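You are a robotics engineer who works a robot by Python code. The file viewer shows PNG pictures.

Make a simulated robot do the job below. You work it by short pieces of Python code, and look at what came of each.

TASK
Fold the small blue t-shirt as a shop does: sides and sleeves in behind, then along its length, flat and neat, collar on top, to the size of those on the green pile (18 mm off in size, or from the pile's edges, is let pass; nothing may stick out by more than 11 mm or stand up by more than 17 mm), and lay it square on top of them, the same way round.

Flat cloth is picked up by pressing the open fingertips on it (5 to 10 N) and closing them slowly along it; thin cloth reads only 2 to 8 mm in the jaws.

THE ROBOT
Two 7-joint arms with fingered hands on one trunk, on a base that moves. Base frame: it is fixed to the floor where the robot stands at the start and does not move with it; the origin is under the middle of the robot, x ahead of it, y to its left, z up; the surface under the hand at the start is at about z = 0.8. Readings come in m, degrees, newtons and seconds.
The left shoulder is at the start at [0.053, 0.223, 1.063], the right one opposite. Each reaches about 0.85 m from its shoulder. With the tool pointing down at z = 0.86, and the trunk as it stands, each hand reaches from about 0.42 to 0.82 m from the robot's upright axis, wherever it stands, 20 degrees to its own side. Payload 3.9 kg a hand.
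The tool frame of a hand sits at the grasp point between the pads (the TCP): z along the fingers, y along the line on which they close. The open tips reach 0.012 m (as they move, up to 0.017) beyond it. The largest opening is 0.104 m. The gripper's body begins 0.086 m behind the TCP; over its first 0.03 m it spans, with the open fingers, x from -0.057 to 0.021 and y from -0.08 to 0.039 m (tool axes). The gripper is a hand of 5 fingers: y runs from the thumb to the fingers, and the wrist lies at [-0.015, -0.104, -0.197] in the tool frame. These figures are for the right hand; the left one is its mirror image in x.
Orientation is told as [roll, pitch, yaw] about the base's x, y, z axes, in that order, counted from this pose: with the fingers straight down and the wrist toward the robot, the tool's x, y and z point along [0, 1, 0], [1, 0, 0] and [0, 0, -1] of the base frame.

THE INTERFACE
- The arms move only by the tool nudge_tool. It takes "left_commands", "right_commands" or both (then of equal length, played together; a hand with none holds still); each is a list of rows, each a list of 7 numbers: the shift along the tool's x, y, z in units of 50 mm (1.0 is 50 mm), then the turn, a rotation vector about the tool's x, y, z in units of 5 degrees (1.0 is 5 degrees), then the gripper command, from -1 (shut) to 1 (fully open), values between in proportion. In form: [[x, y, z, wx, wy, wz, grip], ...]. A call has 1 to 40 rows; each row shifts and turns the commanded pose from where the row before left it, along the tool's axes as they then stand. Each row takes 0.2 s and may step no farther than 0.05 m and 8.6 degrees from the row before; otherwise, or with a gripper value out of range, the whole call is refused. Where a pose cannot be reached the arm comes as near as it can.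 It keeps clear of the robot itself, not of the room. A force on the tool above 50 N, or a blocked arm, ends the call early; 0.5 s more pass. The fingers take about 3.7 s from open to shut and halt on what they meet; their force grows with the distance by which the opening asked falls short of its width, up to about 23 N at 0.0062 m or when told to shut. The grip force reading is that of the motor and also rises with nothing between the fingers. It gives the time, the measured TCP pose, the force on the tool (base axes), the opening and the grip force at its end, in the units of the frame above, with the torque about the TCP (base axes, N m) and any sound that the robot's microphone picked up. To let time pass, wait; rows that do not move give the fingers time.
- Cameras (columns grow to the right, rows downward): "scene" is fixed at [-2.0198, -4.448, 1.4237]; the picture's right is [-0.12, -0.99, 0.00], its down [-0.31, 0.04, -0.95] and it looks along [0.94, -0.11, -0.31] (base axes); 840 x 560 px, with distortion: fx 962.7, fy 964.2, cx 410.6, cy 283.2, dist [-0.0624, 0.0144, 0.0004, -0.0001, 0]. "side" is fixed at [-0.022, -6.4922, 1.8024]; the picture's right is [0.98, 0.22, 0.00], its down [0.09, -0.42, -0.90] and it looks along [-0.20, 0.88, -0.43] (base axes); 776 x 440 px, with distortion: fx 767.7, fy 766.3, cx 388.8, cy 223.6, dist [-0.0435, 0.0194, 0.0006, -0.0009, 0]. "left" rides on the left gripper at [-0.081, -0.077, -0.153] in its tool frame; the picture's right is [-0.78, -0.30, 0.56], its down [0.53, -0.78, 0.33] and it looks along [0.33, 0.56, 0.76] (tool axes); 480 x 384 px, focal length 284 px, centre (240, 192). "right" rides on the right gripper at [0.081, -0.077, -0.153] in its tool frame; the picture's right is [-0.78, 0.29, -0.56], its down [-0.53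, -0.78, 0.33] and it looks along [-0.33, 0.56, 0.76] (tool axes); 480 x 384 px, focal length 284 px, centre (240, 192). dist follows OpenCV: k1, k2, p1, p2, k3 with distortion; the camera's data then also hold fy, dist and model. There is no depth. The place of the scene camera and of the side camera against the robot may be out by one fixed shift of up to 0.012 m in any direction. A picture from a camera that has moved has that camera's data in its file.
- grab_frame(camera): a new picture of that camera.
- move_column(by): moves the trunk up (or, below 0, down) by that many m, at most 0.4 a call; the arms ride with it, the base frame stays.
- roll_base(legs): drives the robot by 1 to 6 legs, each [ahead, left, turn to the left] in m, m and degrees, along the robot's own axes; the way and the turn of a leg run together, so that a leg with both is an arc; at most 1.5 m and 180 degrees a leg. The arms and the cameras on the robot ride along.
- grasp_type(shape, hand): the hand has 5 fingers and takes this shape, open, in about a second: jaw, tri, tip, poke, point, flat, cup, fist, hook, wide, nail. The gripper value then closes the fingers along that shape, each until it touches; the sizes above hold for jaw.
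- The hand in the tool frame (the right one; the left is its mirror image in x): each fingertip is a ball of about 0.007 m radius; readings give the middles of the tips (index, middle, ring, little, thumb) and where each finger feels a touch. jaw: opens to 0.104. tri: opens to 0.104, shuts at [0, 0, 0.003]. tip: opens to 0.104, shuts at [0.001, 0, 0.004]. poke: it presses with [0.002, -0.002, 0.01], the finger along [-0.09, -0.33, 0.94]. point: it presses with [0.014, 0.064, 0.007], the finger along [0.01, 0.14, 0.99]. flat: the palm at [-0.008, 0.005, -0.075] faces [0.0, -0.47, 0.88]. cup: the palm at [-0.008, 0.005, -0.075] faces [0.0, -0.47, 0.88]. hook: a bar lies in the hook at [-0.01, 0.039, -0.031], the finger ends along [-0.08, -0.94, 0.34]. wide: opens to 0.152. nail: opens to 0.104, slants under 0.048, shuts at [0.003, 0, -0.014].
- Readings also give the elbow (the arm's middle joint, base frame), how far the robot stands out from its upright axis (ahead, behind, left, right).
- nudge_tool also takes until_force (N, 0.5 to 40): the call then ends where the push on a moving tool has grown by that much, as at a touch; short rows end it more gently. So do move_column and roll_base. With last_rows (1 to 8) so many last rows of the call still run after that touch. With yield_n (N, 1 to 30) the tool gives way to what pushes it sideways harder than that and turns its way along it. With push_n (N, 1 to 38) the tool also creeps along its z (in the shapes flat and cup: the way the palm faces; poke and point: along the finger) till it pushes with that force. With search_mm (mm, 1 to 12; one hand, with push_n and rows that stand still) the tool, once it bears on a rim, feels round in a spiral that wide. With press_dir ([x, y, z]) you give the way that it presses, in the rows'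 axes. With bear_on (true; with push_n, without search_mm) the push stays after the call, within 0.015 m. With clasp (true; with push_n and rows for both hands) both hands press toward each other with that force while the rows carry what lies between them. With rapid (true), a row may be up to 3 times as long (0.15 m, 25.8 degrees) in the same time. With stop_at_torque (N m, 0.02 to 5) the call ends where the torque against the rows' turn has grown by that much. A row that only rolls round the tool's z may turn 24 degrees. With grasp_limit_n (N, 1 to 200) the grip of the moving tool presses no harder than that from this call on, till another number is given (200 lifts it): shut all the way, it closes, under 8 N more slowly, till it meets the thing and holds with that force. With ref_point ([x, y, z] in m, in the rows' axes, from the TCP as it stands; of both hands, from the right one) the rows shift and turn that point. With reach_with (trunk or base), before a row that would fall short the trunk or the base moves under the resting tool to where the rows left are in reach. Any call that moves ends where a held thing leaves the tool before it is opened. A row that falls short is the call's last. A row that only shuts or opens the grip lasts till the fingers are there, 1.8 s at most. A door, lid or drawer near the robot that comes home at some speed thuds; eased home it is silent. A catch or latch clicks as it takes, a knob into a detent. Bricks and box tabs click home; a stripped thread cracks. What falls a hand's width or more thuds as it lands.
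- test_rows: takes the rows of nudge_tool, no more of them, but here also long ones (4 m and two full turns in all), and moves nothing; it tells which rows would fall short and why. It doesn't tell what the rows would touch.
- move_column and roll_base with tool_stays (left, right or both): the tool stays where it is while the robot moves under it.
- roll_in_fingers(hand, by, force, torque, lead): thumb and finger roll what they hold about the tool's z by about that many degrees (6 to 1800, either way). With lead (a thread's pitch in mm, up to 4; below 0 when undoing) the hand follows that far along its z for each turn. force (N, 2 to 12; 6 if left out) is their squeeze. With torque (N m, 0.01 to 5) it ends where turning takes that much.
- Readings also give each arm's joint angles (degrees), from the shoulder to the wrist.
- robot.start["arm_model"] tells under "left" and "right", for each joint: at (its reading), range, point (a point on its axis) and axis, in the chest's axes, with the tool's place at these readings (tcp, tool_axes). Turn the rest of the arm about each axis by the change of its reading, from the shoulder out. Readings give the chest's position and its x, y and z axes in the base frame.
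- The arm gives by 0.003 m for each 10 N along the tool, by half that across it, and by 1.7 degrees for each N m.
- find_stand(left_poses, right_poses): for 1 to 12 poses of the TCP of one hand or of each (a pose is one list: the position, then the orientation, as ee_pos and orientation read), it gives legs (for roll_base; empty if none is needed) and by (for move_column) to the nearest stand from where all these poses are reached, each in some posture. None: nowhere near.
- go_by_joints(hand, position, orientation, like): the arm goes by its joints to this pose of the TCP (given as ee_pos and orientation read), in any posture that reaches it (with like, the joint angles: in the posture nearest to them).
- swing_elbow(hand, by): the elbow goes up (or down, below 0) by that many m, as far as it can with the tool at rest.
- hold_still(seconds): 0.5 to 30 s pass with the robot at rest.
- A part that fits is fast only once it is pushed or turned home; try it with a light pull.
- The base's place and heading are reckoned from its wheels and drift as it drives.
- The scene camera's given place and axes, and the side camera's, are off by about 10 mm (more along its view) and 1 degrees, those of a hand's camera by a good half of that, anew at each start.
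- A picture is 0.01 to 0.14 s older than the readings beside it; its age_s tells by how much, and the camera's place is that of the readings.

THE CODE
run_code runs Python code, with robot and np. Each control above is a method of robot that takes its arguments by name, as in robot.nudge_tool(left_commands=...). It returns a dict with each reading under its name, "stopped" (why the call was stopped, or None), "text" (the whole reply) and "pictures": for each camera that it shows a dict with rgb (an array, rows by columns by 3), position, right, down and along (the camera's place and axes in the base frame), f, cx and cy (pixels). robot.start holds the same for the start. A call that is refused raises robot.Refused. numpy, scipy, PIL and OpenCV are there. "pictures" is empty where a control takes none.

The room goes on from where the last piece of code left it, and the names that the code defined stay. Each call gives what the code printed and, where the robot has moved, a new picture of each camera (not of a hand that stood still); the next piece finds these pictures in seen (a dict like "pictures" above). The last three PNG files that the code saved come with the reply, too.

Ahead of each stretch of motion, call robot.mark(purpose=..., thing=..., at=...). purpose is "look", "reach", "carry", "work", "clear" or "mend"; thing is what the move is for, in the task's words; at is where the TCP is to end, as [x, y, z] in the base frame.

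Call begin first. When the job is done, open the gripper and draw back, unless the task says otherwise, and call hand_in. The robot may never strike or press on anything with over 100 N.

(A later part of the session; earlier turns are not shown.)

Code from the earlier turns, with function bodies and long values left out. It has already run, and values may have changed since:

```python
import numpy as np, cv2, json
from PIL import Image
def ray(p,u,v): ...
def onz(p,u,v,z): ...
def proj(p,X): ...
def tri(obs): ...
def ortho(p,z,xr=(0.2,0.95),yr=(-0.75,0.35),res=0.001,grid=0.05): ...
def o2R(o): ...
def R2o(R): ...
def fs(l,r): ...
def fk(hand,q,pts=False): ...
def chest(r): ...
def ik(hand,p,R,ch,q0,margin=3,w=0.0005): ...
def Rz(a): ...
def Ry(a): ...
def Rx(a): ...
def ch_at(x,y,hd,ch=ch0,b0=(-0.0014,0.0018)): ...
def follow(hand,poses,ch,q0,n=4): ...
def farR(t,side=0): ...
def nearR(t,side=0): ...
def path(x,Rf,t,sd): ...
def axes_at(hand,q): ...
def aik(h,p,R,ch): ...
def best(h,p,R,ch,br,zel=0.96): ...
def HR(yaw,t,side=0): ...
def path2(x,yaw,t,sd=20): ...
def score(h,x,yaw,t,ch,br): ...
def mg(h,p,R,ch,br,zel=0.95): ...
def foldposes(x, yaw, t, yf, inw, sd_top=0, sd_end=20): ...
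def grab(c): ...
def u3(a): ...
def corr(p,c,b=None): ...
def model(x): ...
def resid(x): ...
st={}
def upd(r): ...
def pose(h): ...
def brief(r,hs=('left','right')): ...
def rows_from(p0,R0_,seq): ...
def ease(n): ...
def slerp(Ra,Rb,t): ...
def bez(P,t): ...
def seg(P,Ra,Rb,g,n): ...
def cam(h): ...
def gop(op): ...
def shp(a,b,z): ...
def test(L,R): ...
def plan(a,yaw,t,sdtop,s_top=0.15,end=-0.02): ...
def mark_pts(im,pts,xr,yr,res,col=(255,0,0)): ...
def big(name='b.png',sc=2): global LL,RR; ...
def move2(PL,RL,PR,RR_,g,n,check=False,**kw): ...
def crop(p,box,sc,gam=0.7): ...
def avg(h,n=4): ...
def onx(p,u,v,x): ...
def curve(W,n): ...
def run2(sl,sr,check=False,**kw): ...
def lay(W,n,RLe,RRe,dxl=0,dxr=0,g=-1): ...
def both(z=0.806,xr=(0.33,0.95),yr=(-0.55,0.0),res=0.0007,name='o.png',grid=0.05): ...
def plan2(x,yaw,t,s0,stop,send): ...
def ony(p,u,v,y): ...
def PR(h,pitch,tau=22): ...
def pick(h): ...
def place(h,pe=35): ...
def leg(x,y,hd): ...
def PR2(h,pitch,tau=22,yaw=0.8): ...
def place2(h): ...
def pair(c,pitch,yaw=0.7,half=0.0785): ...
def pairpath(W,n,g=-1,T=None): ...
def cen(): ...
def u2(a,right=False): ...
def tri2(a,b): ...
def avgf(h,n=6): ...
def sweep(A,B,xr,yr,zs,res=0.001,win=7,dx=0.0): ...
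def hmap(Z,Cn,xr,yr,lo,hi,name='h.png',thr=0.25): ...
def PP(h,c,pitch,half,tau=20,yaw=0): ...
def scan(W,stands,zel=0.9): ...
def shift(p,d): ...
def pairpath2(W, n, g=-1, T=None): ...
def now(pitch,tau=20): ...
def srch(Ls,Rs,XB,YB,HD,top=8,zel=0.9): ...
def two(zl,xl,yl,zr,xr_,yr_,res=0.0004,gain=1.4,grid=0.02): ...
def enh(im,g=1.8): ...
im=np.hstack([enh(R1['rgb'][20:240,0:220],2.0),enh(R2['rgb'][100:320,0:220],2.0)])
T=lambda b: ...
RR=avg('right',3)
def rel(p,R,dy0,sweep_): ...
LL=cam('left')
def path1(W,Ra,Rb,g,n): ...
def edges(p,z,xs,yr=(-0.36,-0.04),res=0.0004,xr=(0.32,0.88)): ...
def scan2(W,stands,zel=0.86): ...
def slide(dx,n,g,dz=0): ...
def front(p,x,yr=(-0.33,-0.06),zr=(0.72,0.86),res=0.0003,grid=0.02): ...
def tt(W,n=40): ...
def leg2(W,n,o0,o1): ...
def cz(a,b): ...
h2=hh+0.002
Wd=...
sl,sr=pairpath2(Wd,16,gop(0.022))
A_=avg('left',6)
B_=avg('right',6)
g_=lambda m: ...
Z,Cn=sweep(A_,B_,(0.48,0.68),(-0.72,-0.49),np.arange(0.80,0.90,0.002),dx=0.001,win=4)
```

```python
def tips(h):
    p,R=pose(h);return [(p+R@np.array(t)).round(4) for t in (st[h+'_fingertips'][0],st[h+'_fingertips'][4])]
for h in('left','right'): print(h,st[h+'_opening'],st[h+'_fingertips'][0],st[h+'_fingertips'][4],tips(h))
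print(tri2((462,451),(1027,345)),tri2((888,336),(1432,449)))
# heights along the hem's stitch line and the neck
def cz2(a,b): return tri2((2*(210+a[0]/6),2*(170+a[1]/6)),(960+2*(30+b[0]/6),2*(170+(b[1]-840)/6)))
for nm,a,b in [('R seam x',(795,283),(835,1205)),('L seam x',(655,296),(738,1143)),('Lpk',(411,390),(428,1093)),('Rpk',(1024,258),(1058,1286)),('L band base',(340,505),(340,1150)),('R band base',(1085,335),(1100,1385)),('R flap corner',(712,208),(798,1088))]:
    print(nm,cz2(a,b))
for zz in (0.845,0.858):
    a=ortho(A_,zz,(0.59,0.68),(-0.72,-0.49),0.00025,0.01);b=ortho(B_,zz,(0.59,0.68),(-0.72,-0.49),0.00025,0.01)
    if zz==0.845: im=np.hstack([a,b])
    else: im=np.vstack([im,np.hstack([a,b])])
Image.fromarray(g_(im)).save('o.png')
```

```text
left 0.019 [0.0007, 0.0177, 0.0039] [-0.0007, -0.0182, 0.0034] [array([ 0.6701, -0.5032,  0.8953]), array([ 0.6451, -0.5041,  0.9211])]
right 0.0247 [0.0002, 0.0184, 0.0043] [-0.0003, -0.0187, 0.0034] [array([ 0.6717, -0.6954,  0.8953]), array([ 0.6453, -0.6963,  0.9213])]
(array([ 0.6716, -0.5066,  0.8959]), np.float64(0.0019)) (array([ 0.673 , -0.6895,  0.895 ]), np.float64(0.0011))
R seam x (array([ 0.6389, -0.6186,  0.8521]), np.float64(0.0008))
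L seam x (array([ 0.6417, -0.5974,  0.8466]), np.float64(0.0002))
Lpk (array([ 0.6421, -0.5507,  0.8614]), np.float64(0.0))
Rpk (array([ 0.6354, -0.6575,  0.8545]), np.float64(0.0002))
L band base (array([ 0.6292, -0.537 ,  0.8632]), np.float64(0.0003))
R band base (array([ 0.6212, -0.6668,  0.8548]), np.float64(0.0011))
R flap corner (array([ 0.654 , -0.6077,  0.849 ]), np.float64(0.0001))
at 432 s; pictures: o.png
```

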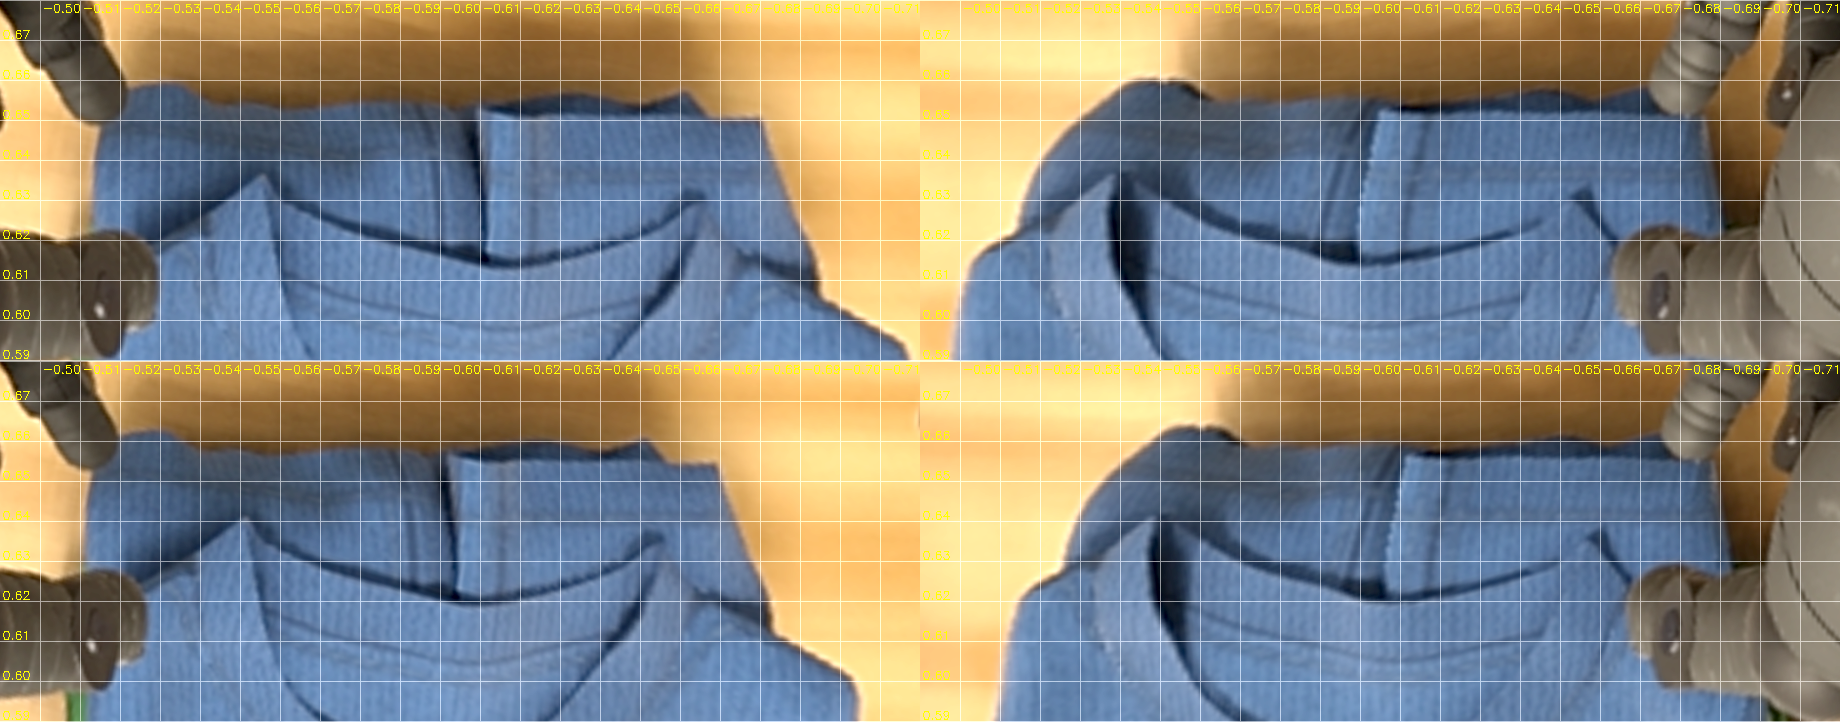

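```python
def TI(h,ball,pitch,yi,tau=35):
    R=PR(h,pitch,tau);return np.array(ball,float)-R@np.array([0,yi,0.004]),R
def mv(Wd_,pitch,yi,g,n):
    out=[]
    for h in('left','right'):
        p,R=pose(h);pts=[p]+[TI(h,b,pitch,yi)[0] for b in Wd_[h]]
        out.append(path1(pts,R,PR(h,pitch,35),g,n))
    return out
Wd_={'left':[[0.660,-0.543,0.872],[0.652,-0.550,0.856],[0.650,-0.551,0.846]],'right':[[0.655,-0.665,0.872],[0.646,-0.658,0.854],[0.644,-0.657,0.843]]}
sl,sr=mv(Wd_,-42,0.023,gop(0.032),12);print(test(sl,sr))
robot.mark(purpose='mend',thing='collar of the blue t-shirt',at=[float(v) for v in (sl[-1][0]+sr[-1][0])/2])
r=run2(sl,sr);big()
for h in('left','right'): print(h,tips(h))
```

```text
every row is in reach
t 434.7 stopped None
  left [0.6348, -0.5487, 0.864] [-35.2, 42.0, -0.1] F [1.6, -1.4, -0.6] op 0.0291 gf 0.1 q [89.1, 18.1, -68.9, 48.9, 94.9, -83.7, 50.7] el [0.381, -0.3, 1.018]
  right [0.629, -0.66, 0.8603] [34.8, 42.0, -0.3] F [0.0, -2.4, -1.8] op 0.0338 gf 0.1 q [90.7, 20.0, -75.1, 52.3, 99.5, -80.3, 52.8] el [0.381, -0.923, 1.025]
  | left joints allow a turn about the tool's z of: [70.0, -30.0]
  | right joints allow a turn about the tool's z of: [40.0, -70.0]
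left [array([ 0.6499, -0.5509,  0.8455]), array([ 0.616 , -0.5504,  0.8774])]
right [array([ 0.6439, -0.658 ,  0.8428]), array([ 0.6103, -0.6579,  0.8743])]
at 435 s; pictures: scene, right, left, side, b.png
```

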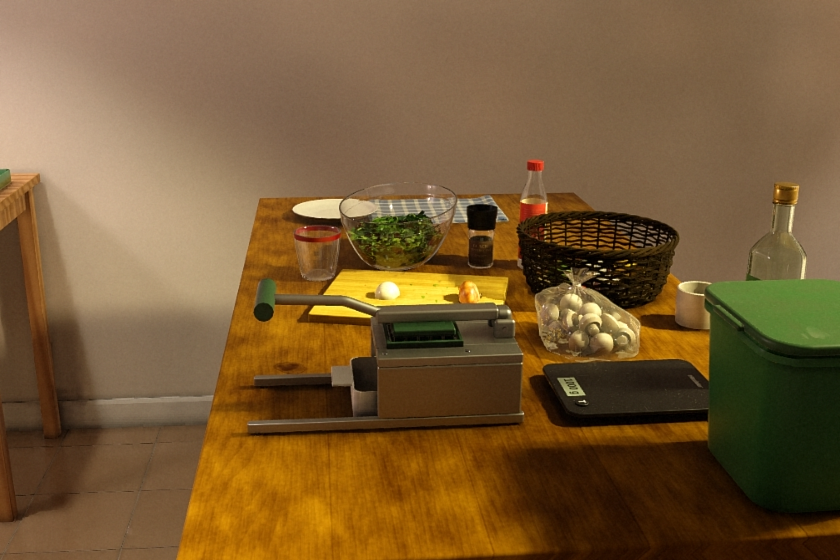

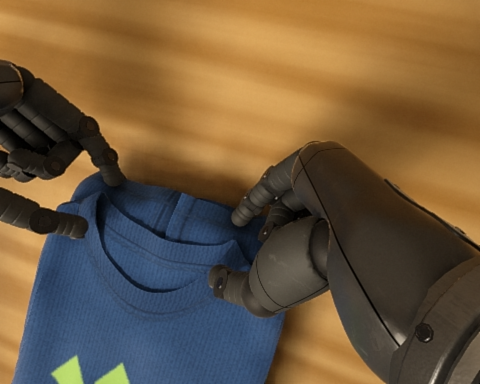

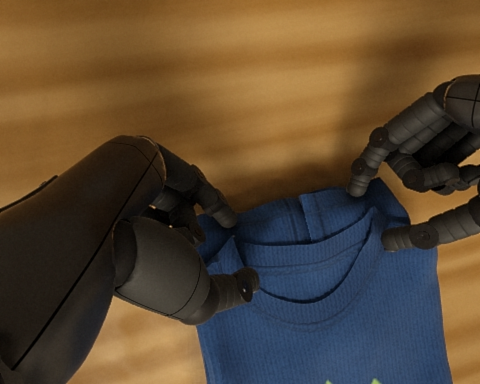

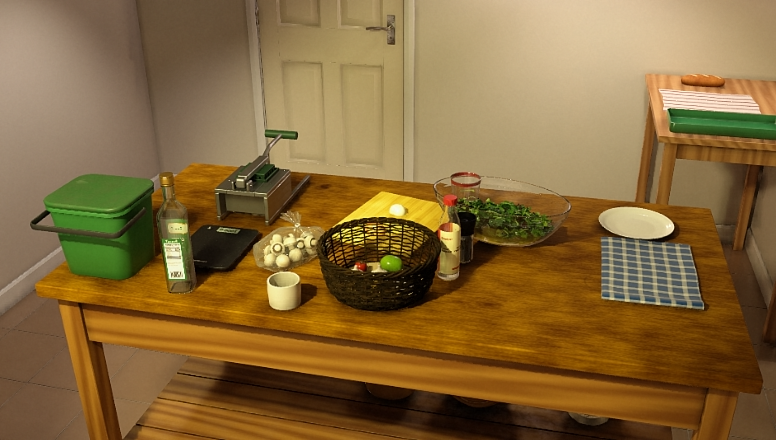

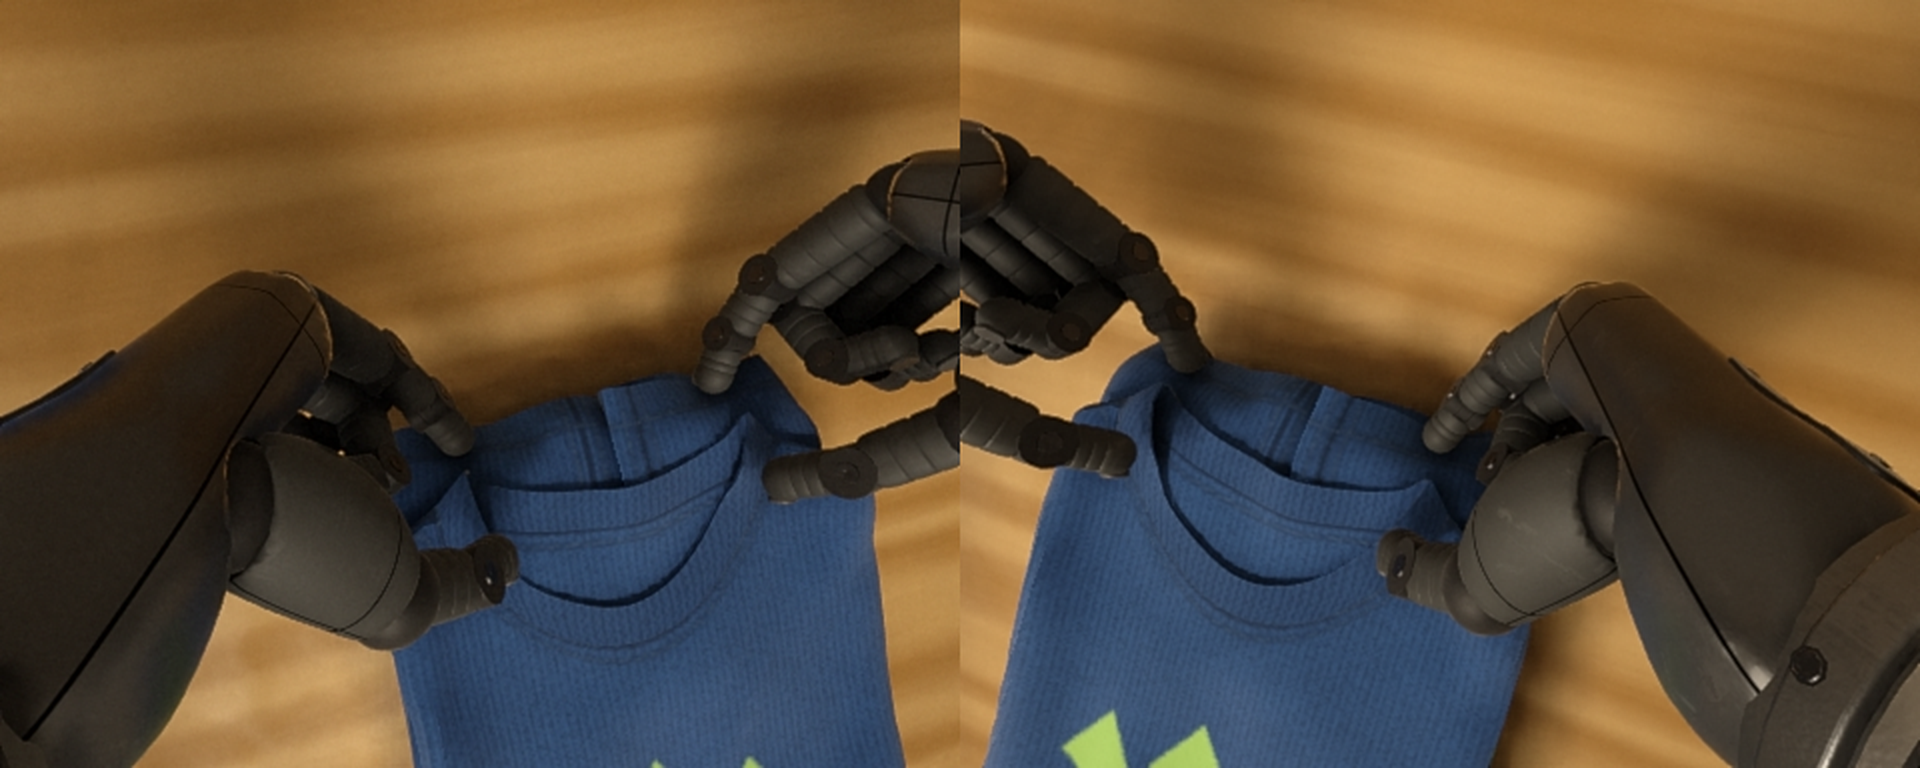

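```python
def zoom():
    global A_,B_
    A_=avg('left',4);B_=avg('right',4)
    Image.fromarray(np.vstack([g_(A_['rgb'][160:290,190:430]),g_(B_['rgb'][160:290,50:290])])).resize((1440,1560),Image.BICUBIC).save('c.png')
def cz3(a,b): return tri2((2*(190+a[0]/6),2*(160+a[1]/6)),(960+2*(50+b[0]/6),2*(160+(b[1]-780)/6)))
zoom()
print(tri2((467,472),(1167,385)),tri2((747,414),(1429,477)))
print(tri2((458,441),(1186,357)),tri2((714,377),(1439,438)))
```

```text
(array([ 0.6404, -0.5528,  0.8599]), np.float64(0.0004)) (array([ 0.6339, -0.6551,  0.8609]), np.float64(0.0009))
(array([ 0.6501, -0.5531,  0.8522]), np.float64(0.0011)) (array([ 0.6458, -0.6535,  0.8474]), np.float64(0.0002))
at 435 s; pictures: c.png
```

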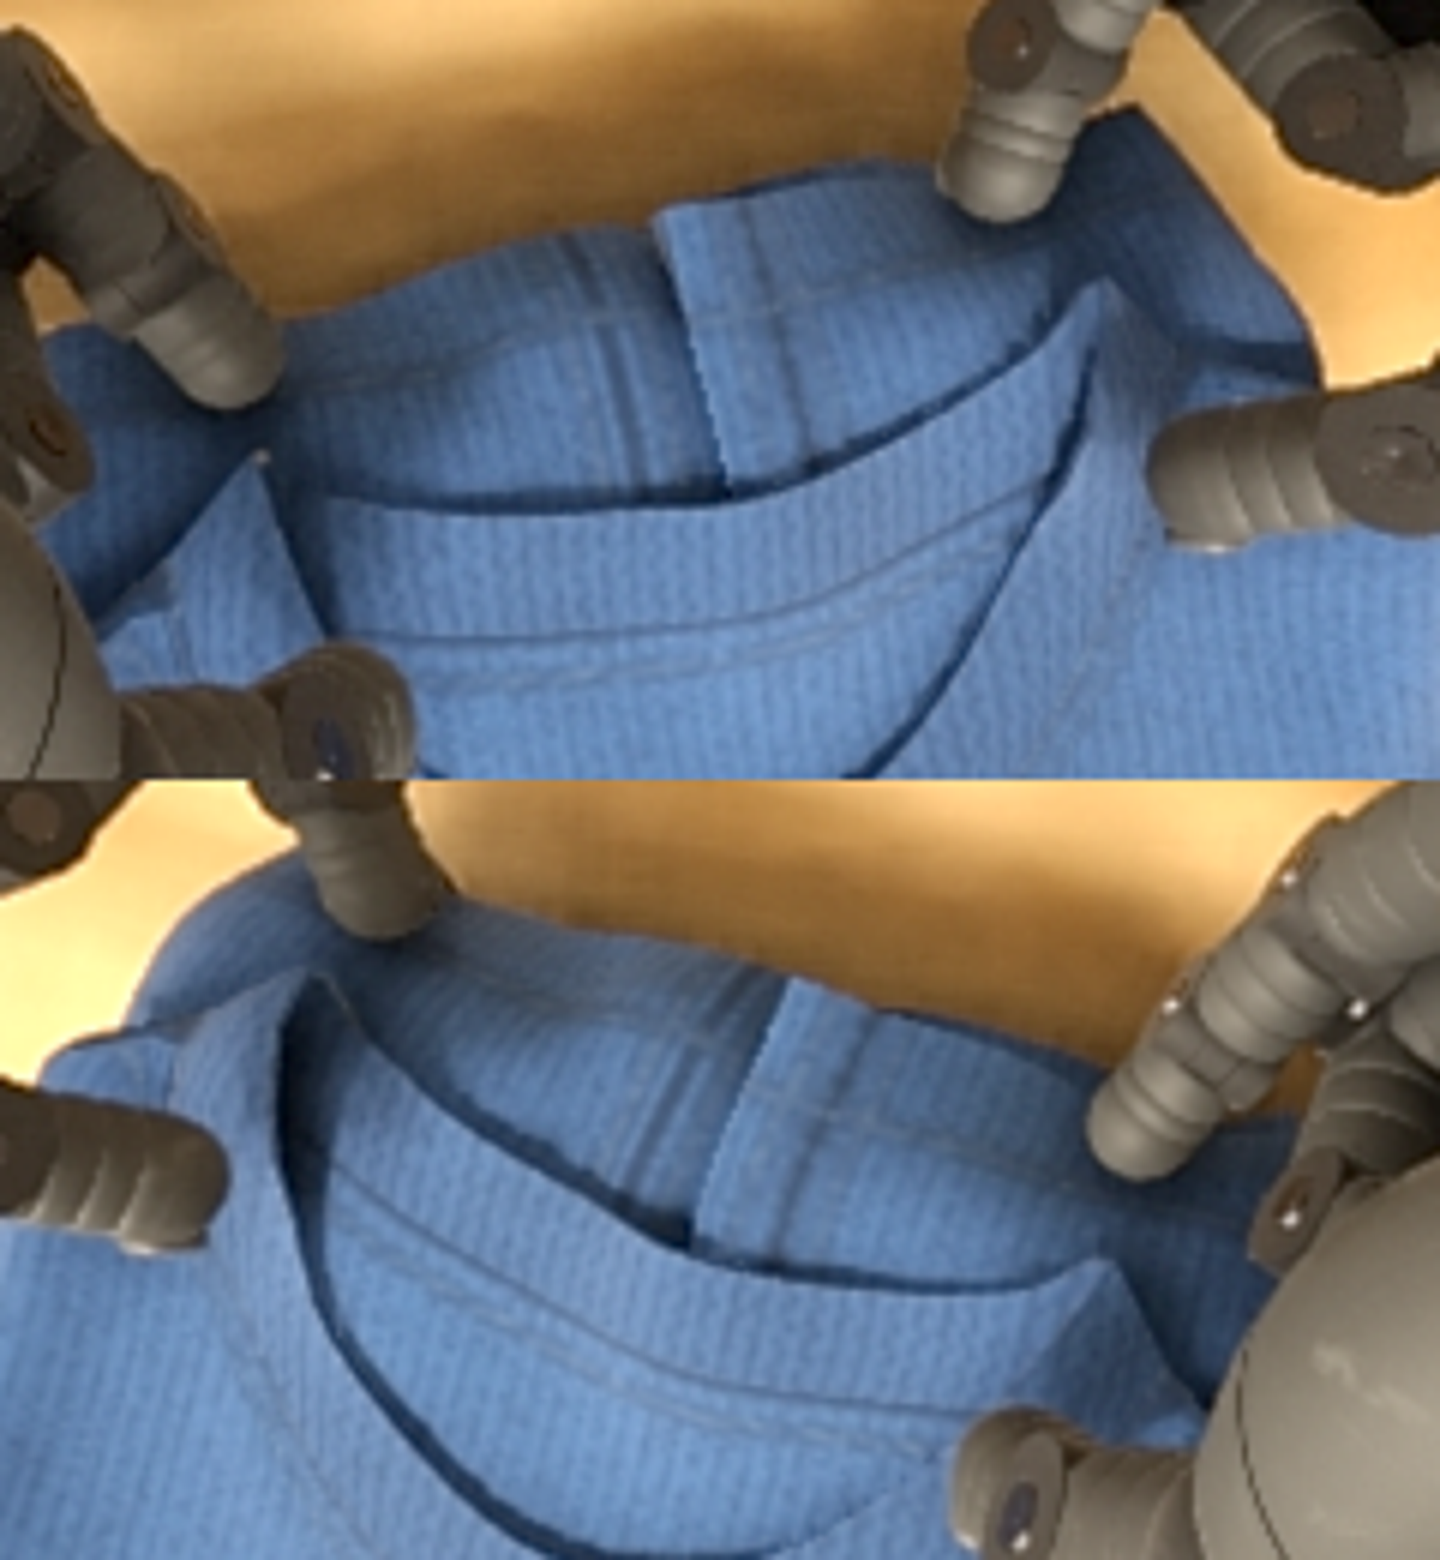

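```python
Wd_={'left':[[0.633,-0.550,0.847]],'right':[[0.627,-0.657,0.846]]}
sl,sr=mv(Wd_,-42,0.023,gop(0.032),5)
robot.mark(purpose='mend',thing='collar of the blue t-shirt',at=[float(v) for v in (sl[-1][0]+sr[-1][0])/2])
r=run2(sl,sr);zoom()
for h in('left','right'): print(h,tips(h))
```

```text
t 437.2 stopped None
  left [0.618, -0.5479, 0.8645] [-34.5, 42.0, 0.4] F [2.0, -1.8, -0.6] op 0.0291 gf 0.1 q [87.9, 21.4, -68.8, 56.7, 94.3, -83.5, 55.0] el [0.374, -0.281, 1.013]
  right [0.6122, -0.66, 0.8642] [34.7, 41.9, 0.1] F [0.9, -2.7, -1.8] op 0.0329 gf 0.0 q [90.2, 23.1, -74.8, 59.4, 99.1, -80.1, 56.4] el [0.375, -0.94, 1.023]
  | left joints allow a turn about the tool's z of: [80.0, -40.0]
  | right joints allow a turn about the tool's z of: [50.0, -80.0]
left [array([ 0.6331, -0.5499,  0.846 ]), array([ 0.5992, -0.5497,  0.8779])]
right [array([ 0.6271, -0.6579,  0.8467]), array([ 0.5934, -0.6581,  0.8782])]
at 437 s; pictures: scene, right, left, side, c.png
```

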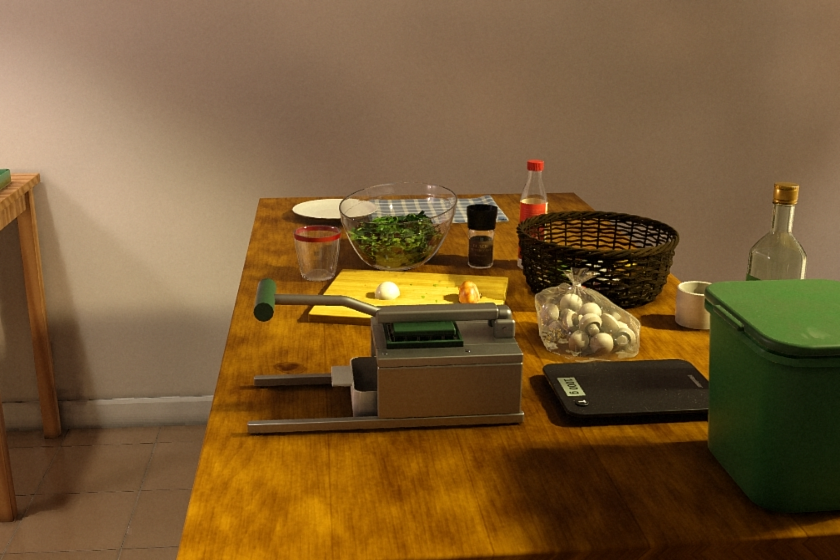

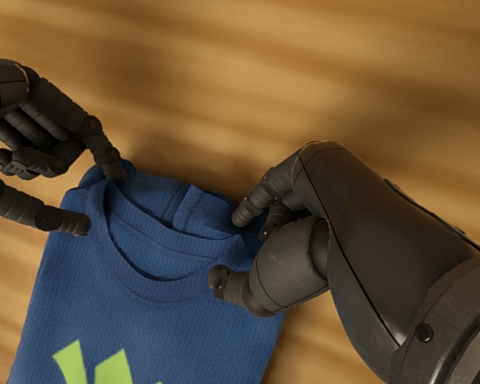

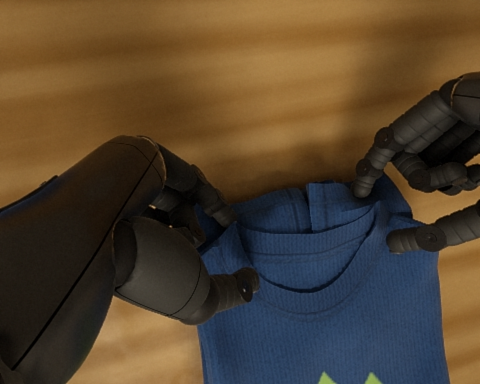

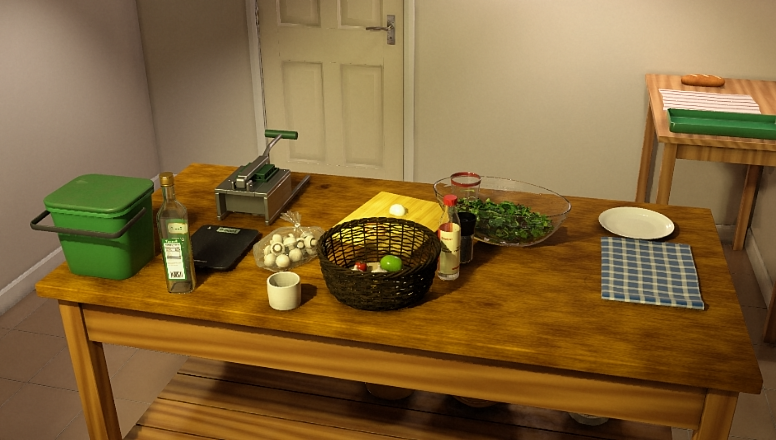

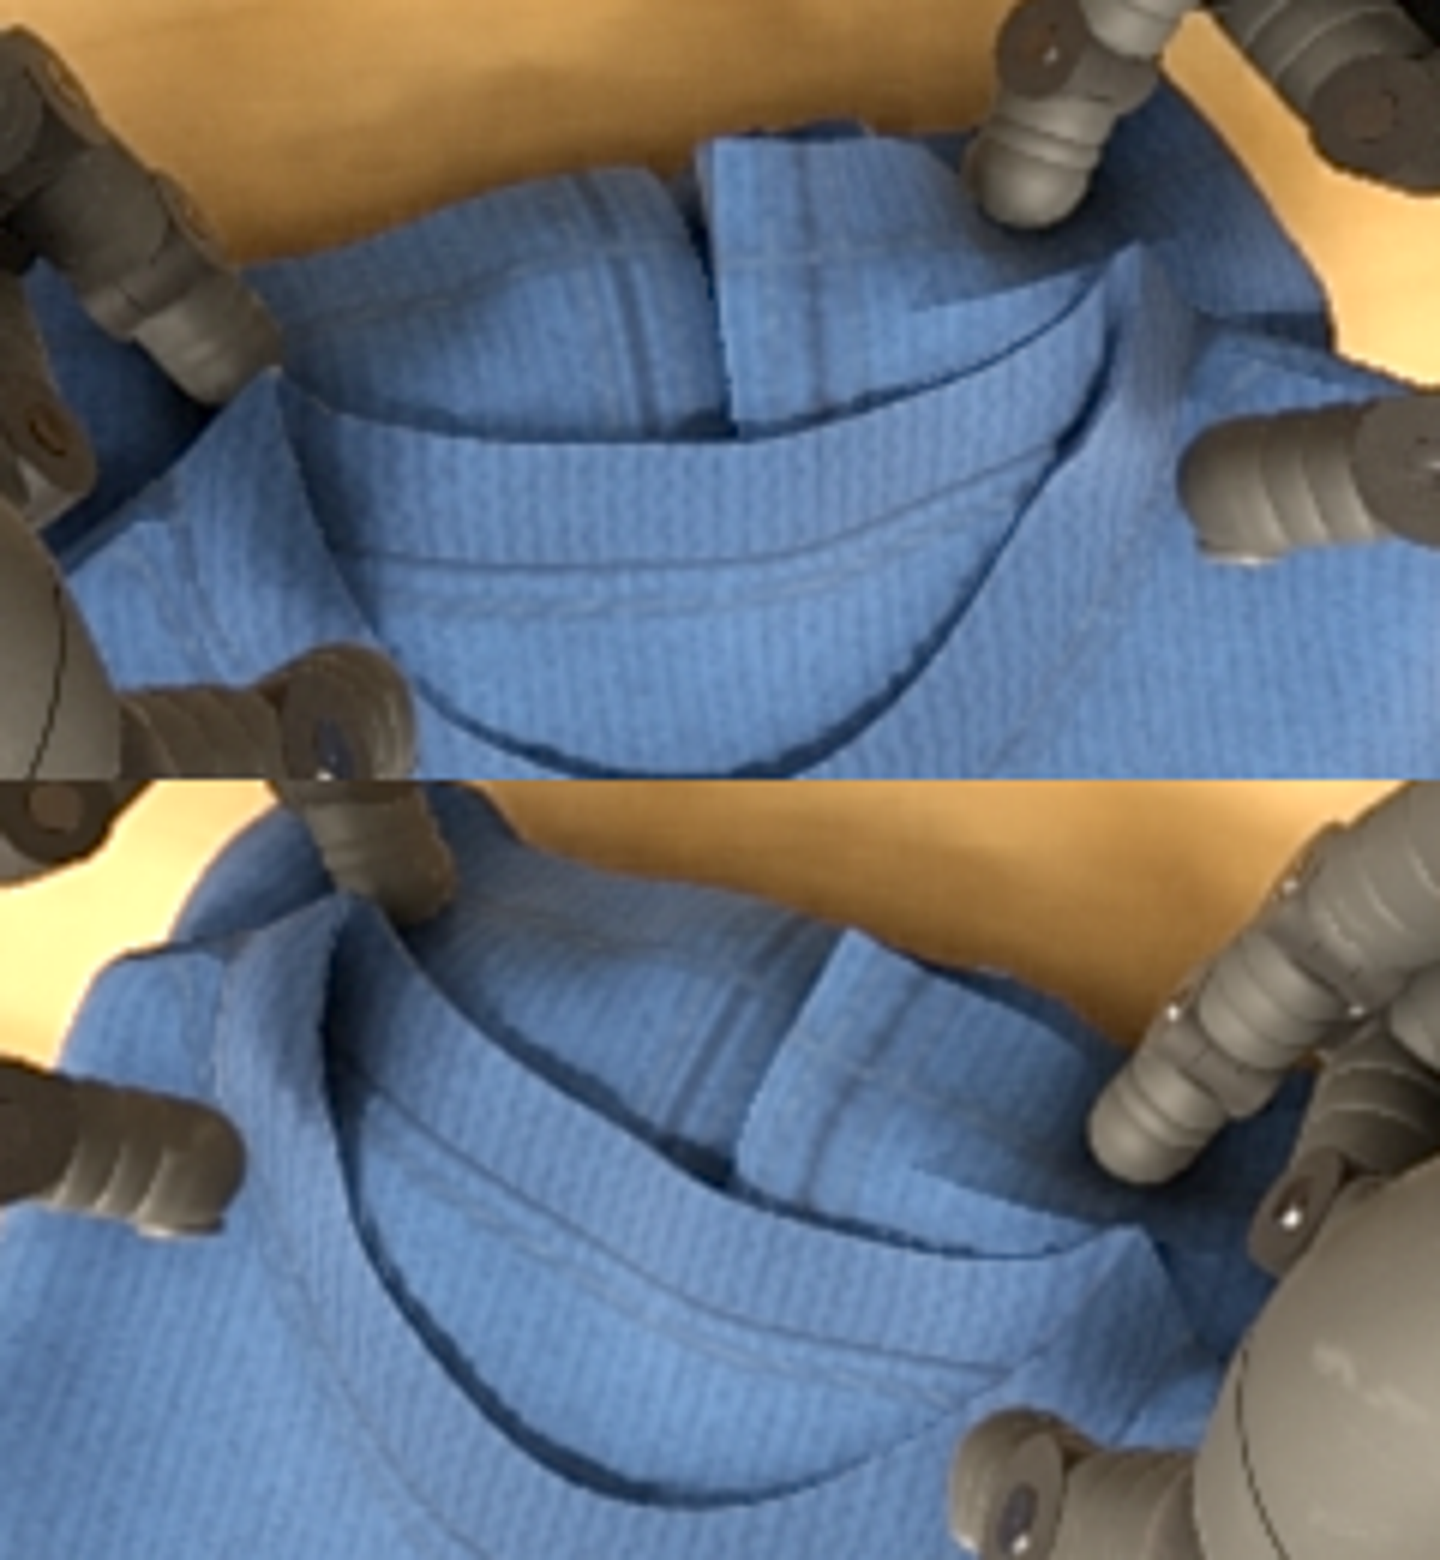

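```python
big()
for nm,a,b in [('Lpk',(274,368),(345,895)),('Rpk',(1136,243),(1140,1225)),('Rball',(1033,178),(1140,1135)),('hump end',(912,310),(915,1168)),('seam x',(812,262),(838,1075)),('Rflapcorner',(712,140),(855,930)),('Rband',(1190,315),(1195,1335)),('Lband',(180,505),(220,950))]:
    print(nm,cz3(a,b))
Image.fromarray(np.vstack([g_(A_['rgb'][165:235,325:425]),g_(B_['rgb'][195:265,180:280])])).resize((1200,1680),Image.BICUBIC).save('c.png')
```

```text
Lpk (array([ 0.6339, -0.5548,  0.8655]), np.float64(0.0002))
Rpk (array([ 0.6212, -0.6575,  0.8637]), np.float64(0.0004))
Rball (array([ 0.6288, -0.6535,  0.8519]), np.float64(0.0002))
hump end (array([ 0.6197, -0.6298,  0.8607]), np.float64(0.0003))
seam x (array([ 0.6283, -0.6185,  0.8614]), np.float64(0.0))
Rflapcorner (array([ 0.6436, -0.6134,  0.8519]), np.float64(0.0003))
Rband (array([ 0.6093, -0.6662,  0.8592]), np.float64(0.0004))
Lband (array([ 0.6235, -0.5417,  0.8683]), np.float64(0.0006))
at 437 s; pictures: b.png, c.png
```

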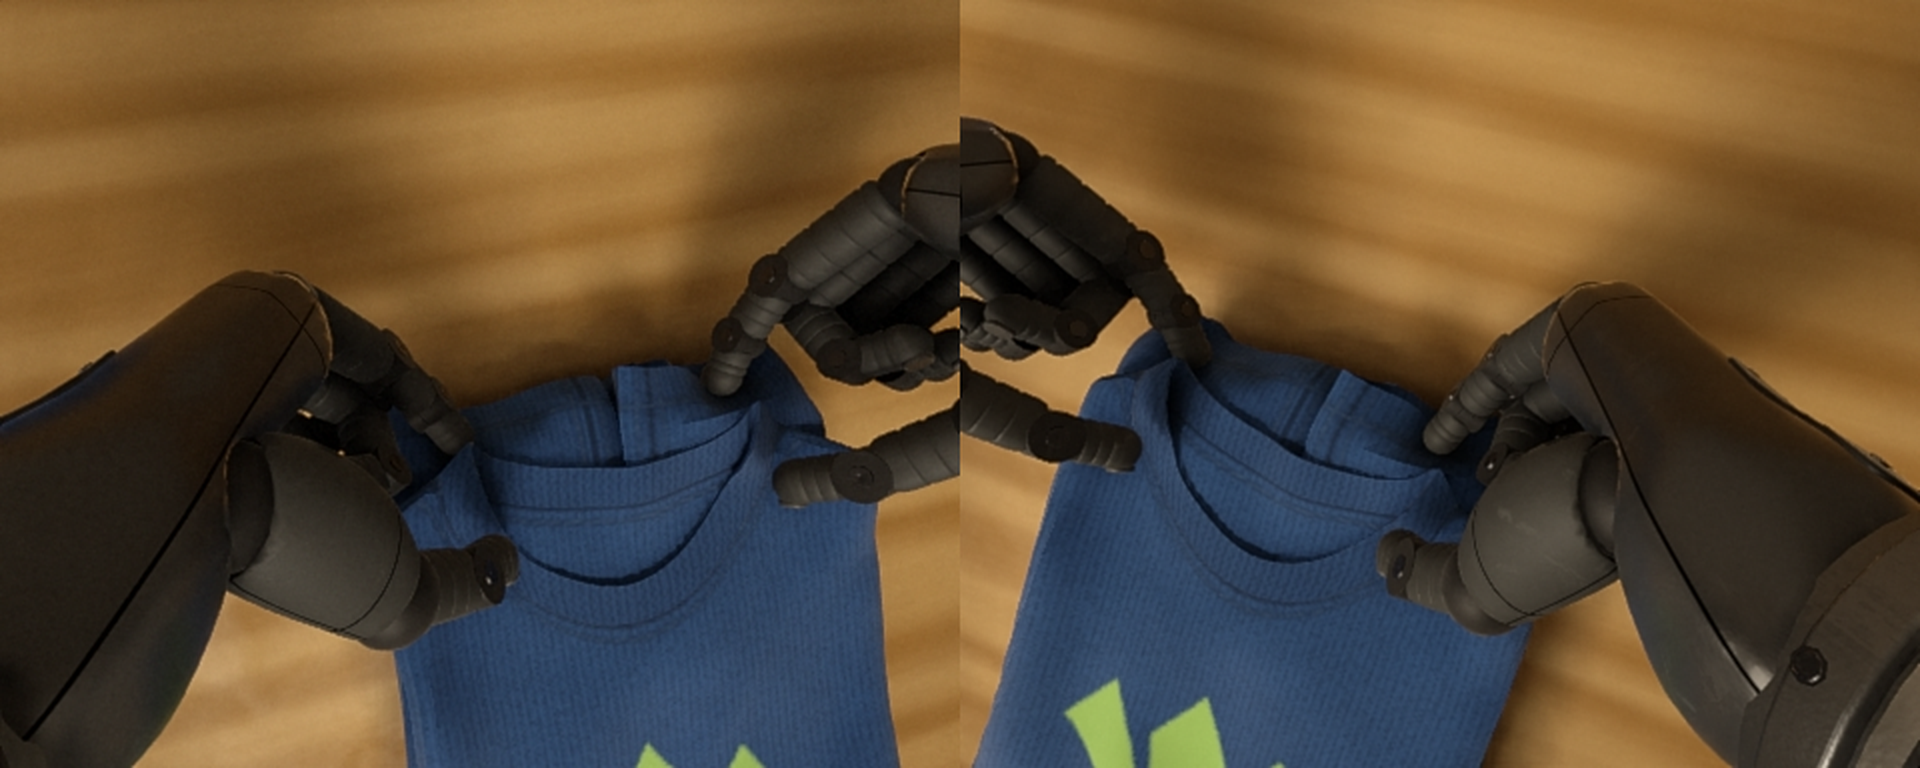

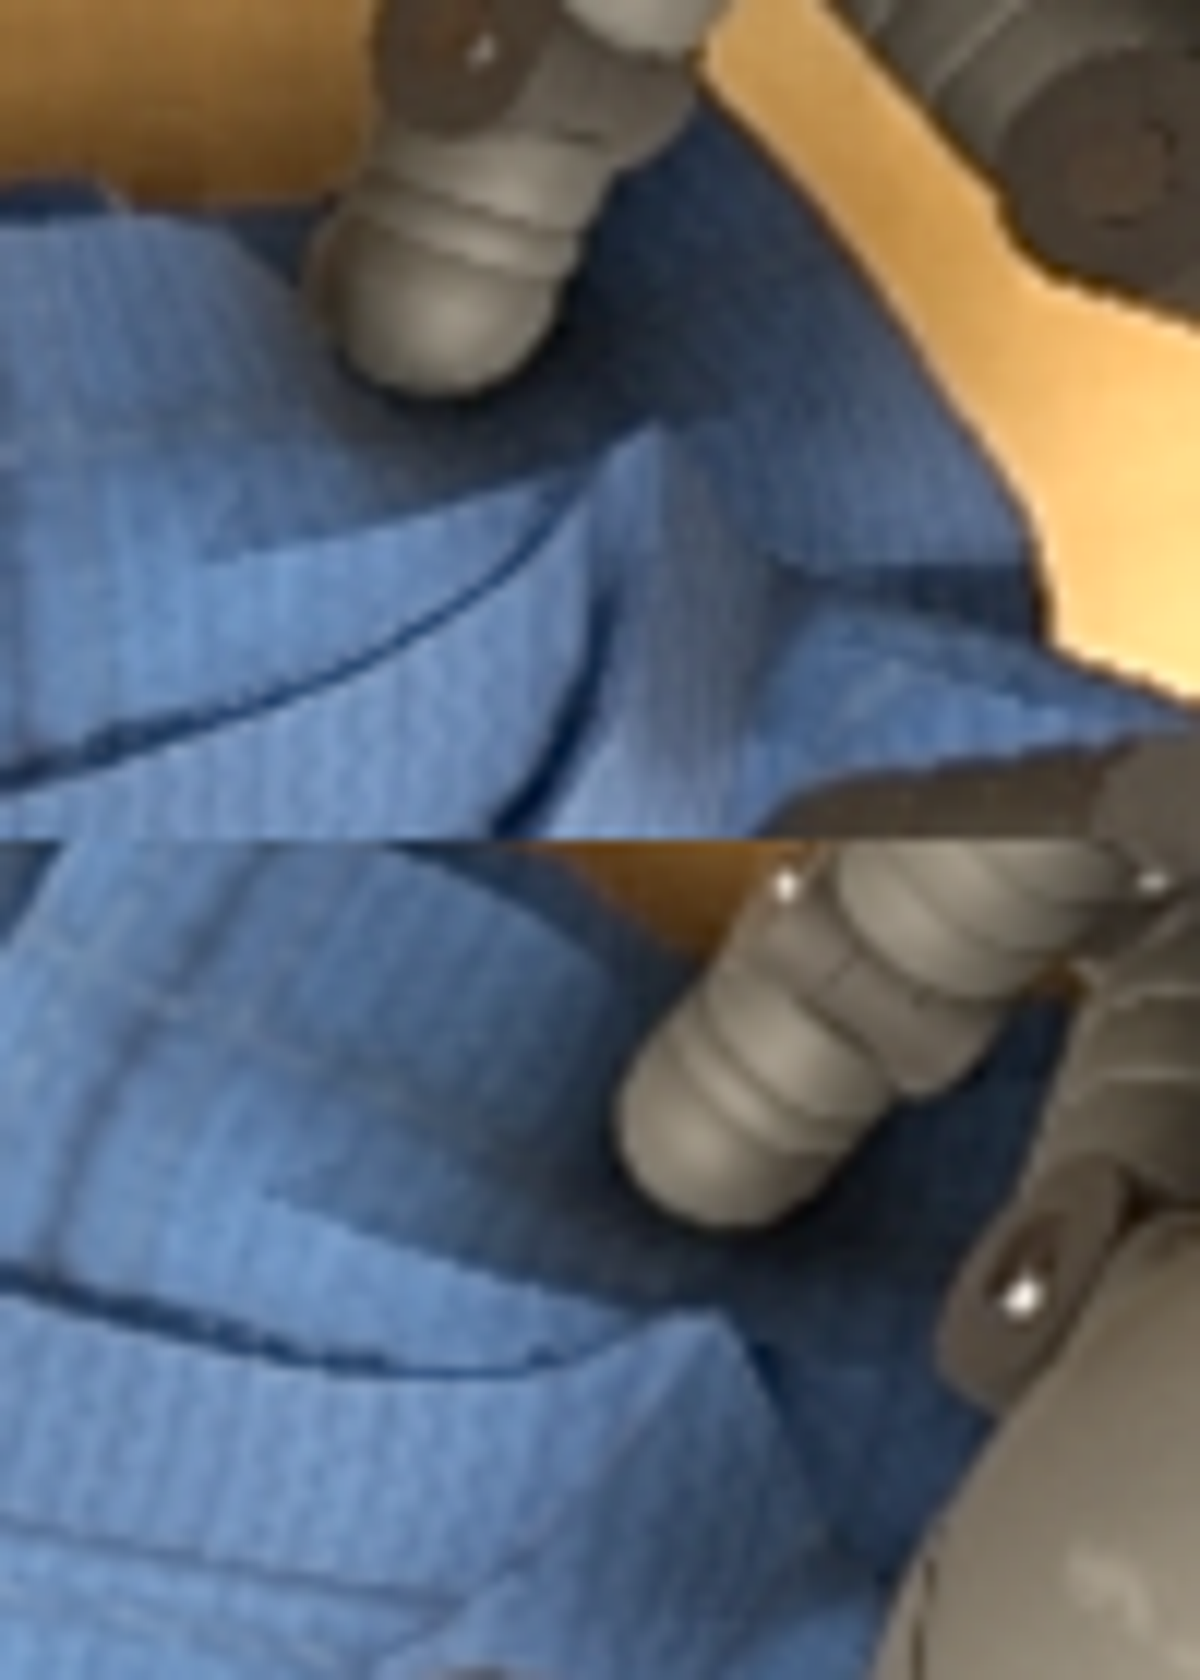

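```python
Wd_={'left':[[0.6325,-0.5505,0.851],[0.629,-0.551,0.853]],'right':[[0.628,-0.659,0.850],[0.627,-0.660,0.853]]}
sl,sr=mv(Wd_,-42,0.023,gop(0.032),4)
robot.mark(purpose='mend',thing='collar of the blue t-shirt',at=[float(v) for v in (sl[-1][0]+sr[-1][0])/2])
r=run2(sl,sr);zoom();big()
for h in('left','right'): print(h,tips(h))
```

```text
t 438.7 stopped None
  left [0.6142, -0.5486, 0.8709] [-35.1, 42.1, 0.0] F [1.8, -1.4, -1.3] op 0.0291 gf 0.0 q [88.0, 22.1, -68.2, 58.2, 94.6, -83.8, 56.0] el [0.373, -0.278, 1.013]
  right [0.6117, -0.6616, 0.8705] [35.4, 41.9, 0.1] F [-0.3, -2.4, -1.8] op 0.0325 gf 0.1 q [90.4, 23.7, -74.3, 60.1, 99.4, -80.3, 57.0] el [0.374, -0.944, 1.025]
  | left joints allow a turn about the tool's z of: [80.0, -40.0]
  | right joints allow a turn about the tool's z of: [50.0, -80.0]
left [array([ 0.6293, -0.5508,  0.8524]), array([ 0.5955, -0.5503,  0.8843])]
right [array([ 0.6267, -0.6594,  0.853 ]), array([ 0.5929, -0.6596,  0.8845])]
at 441 s; pictures: scene, right, left, side, c.png, b.png
```

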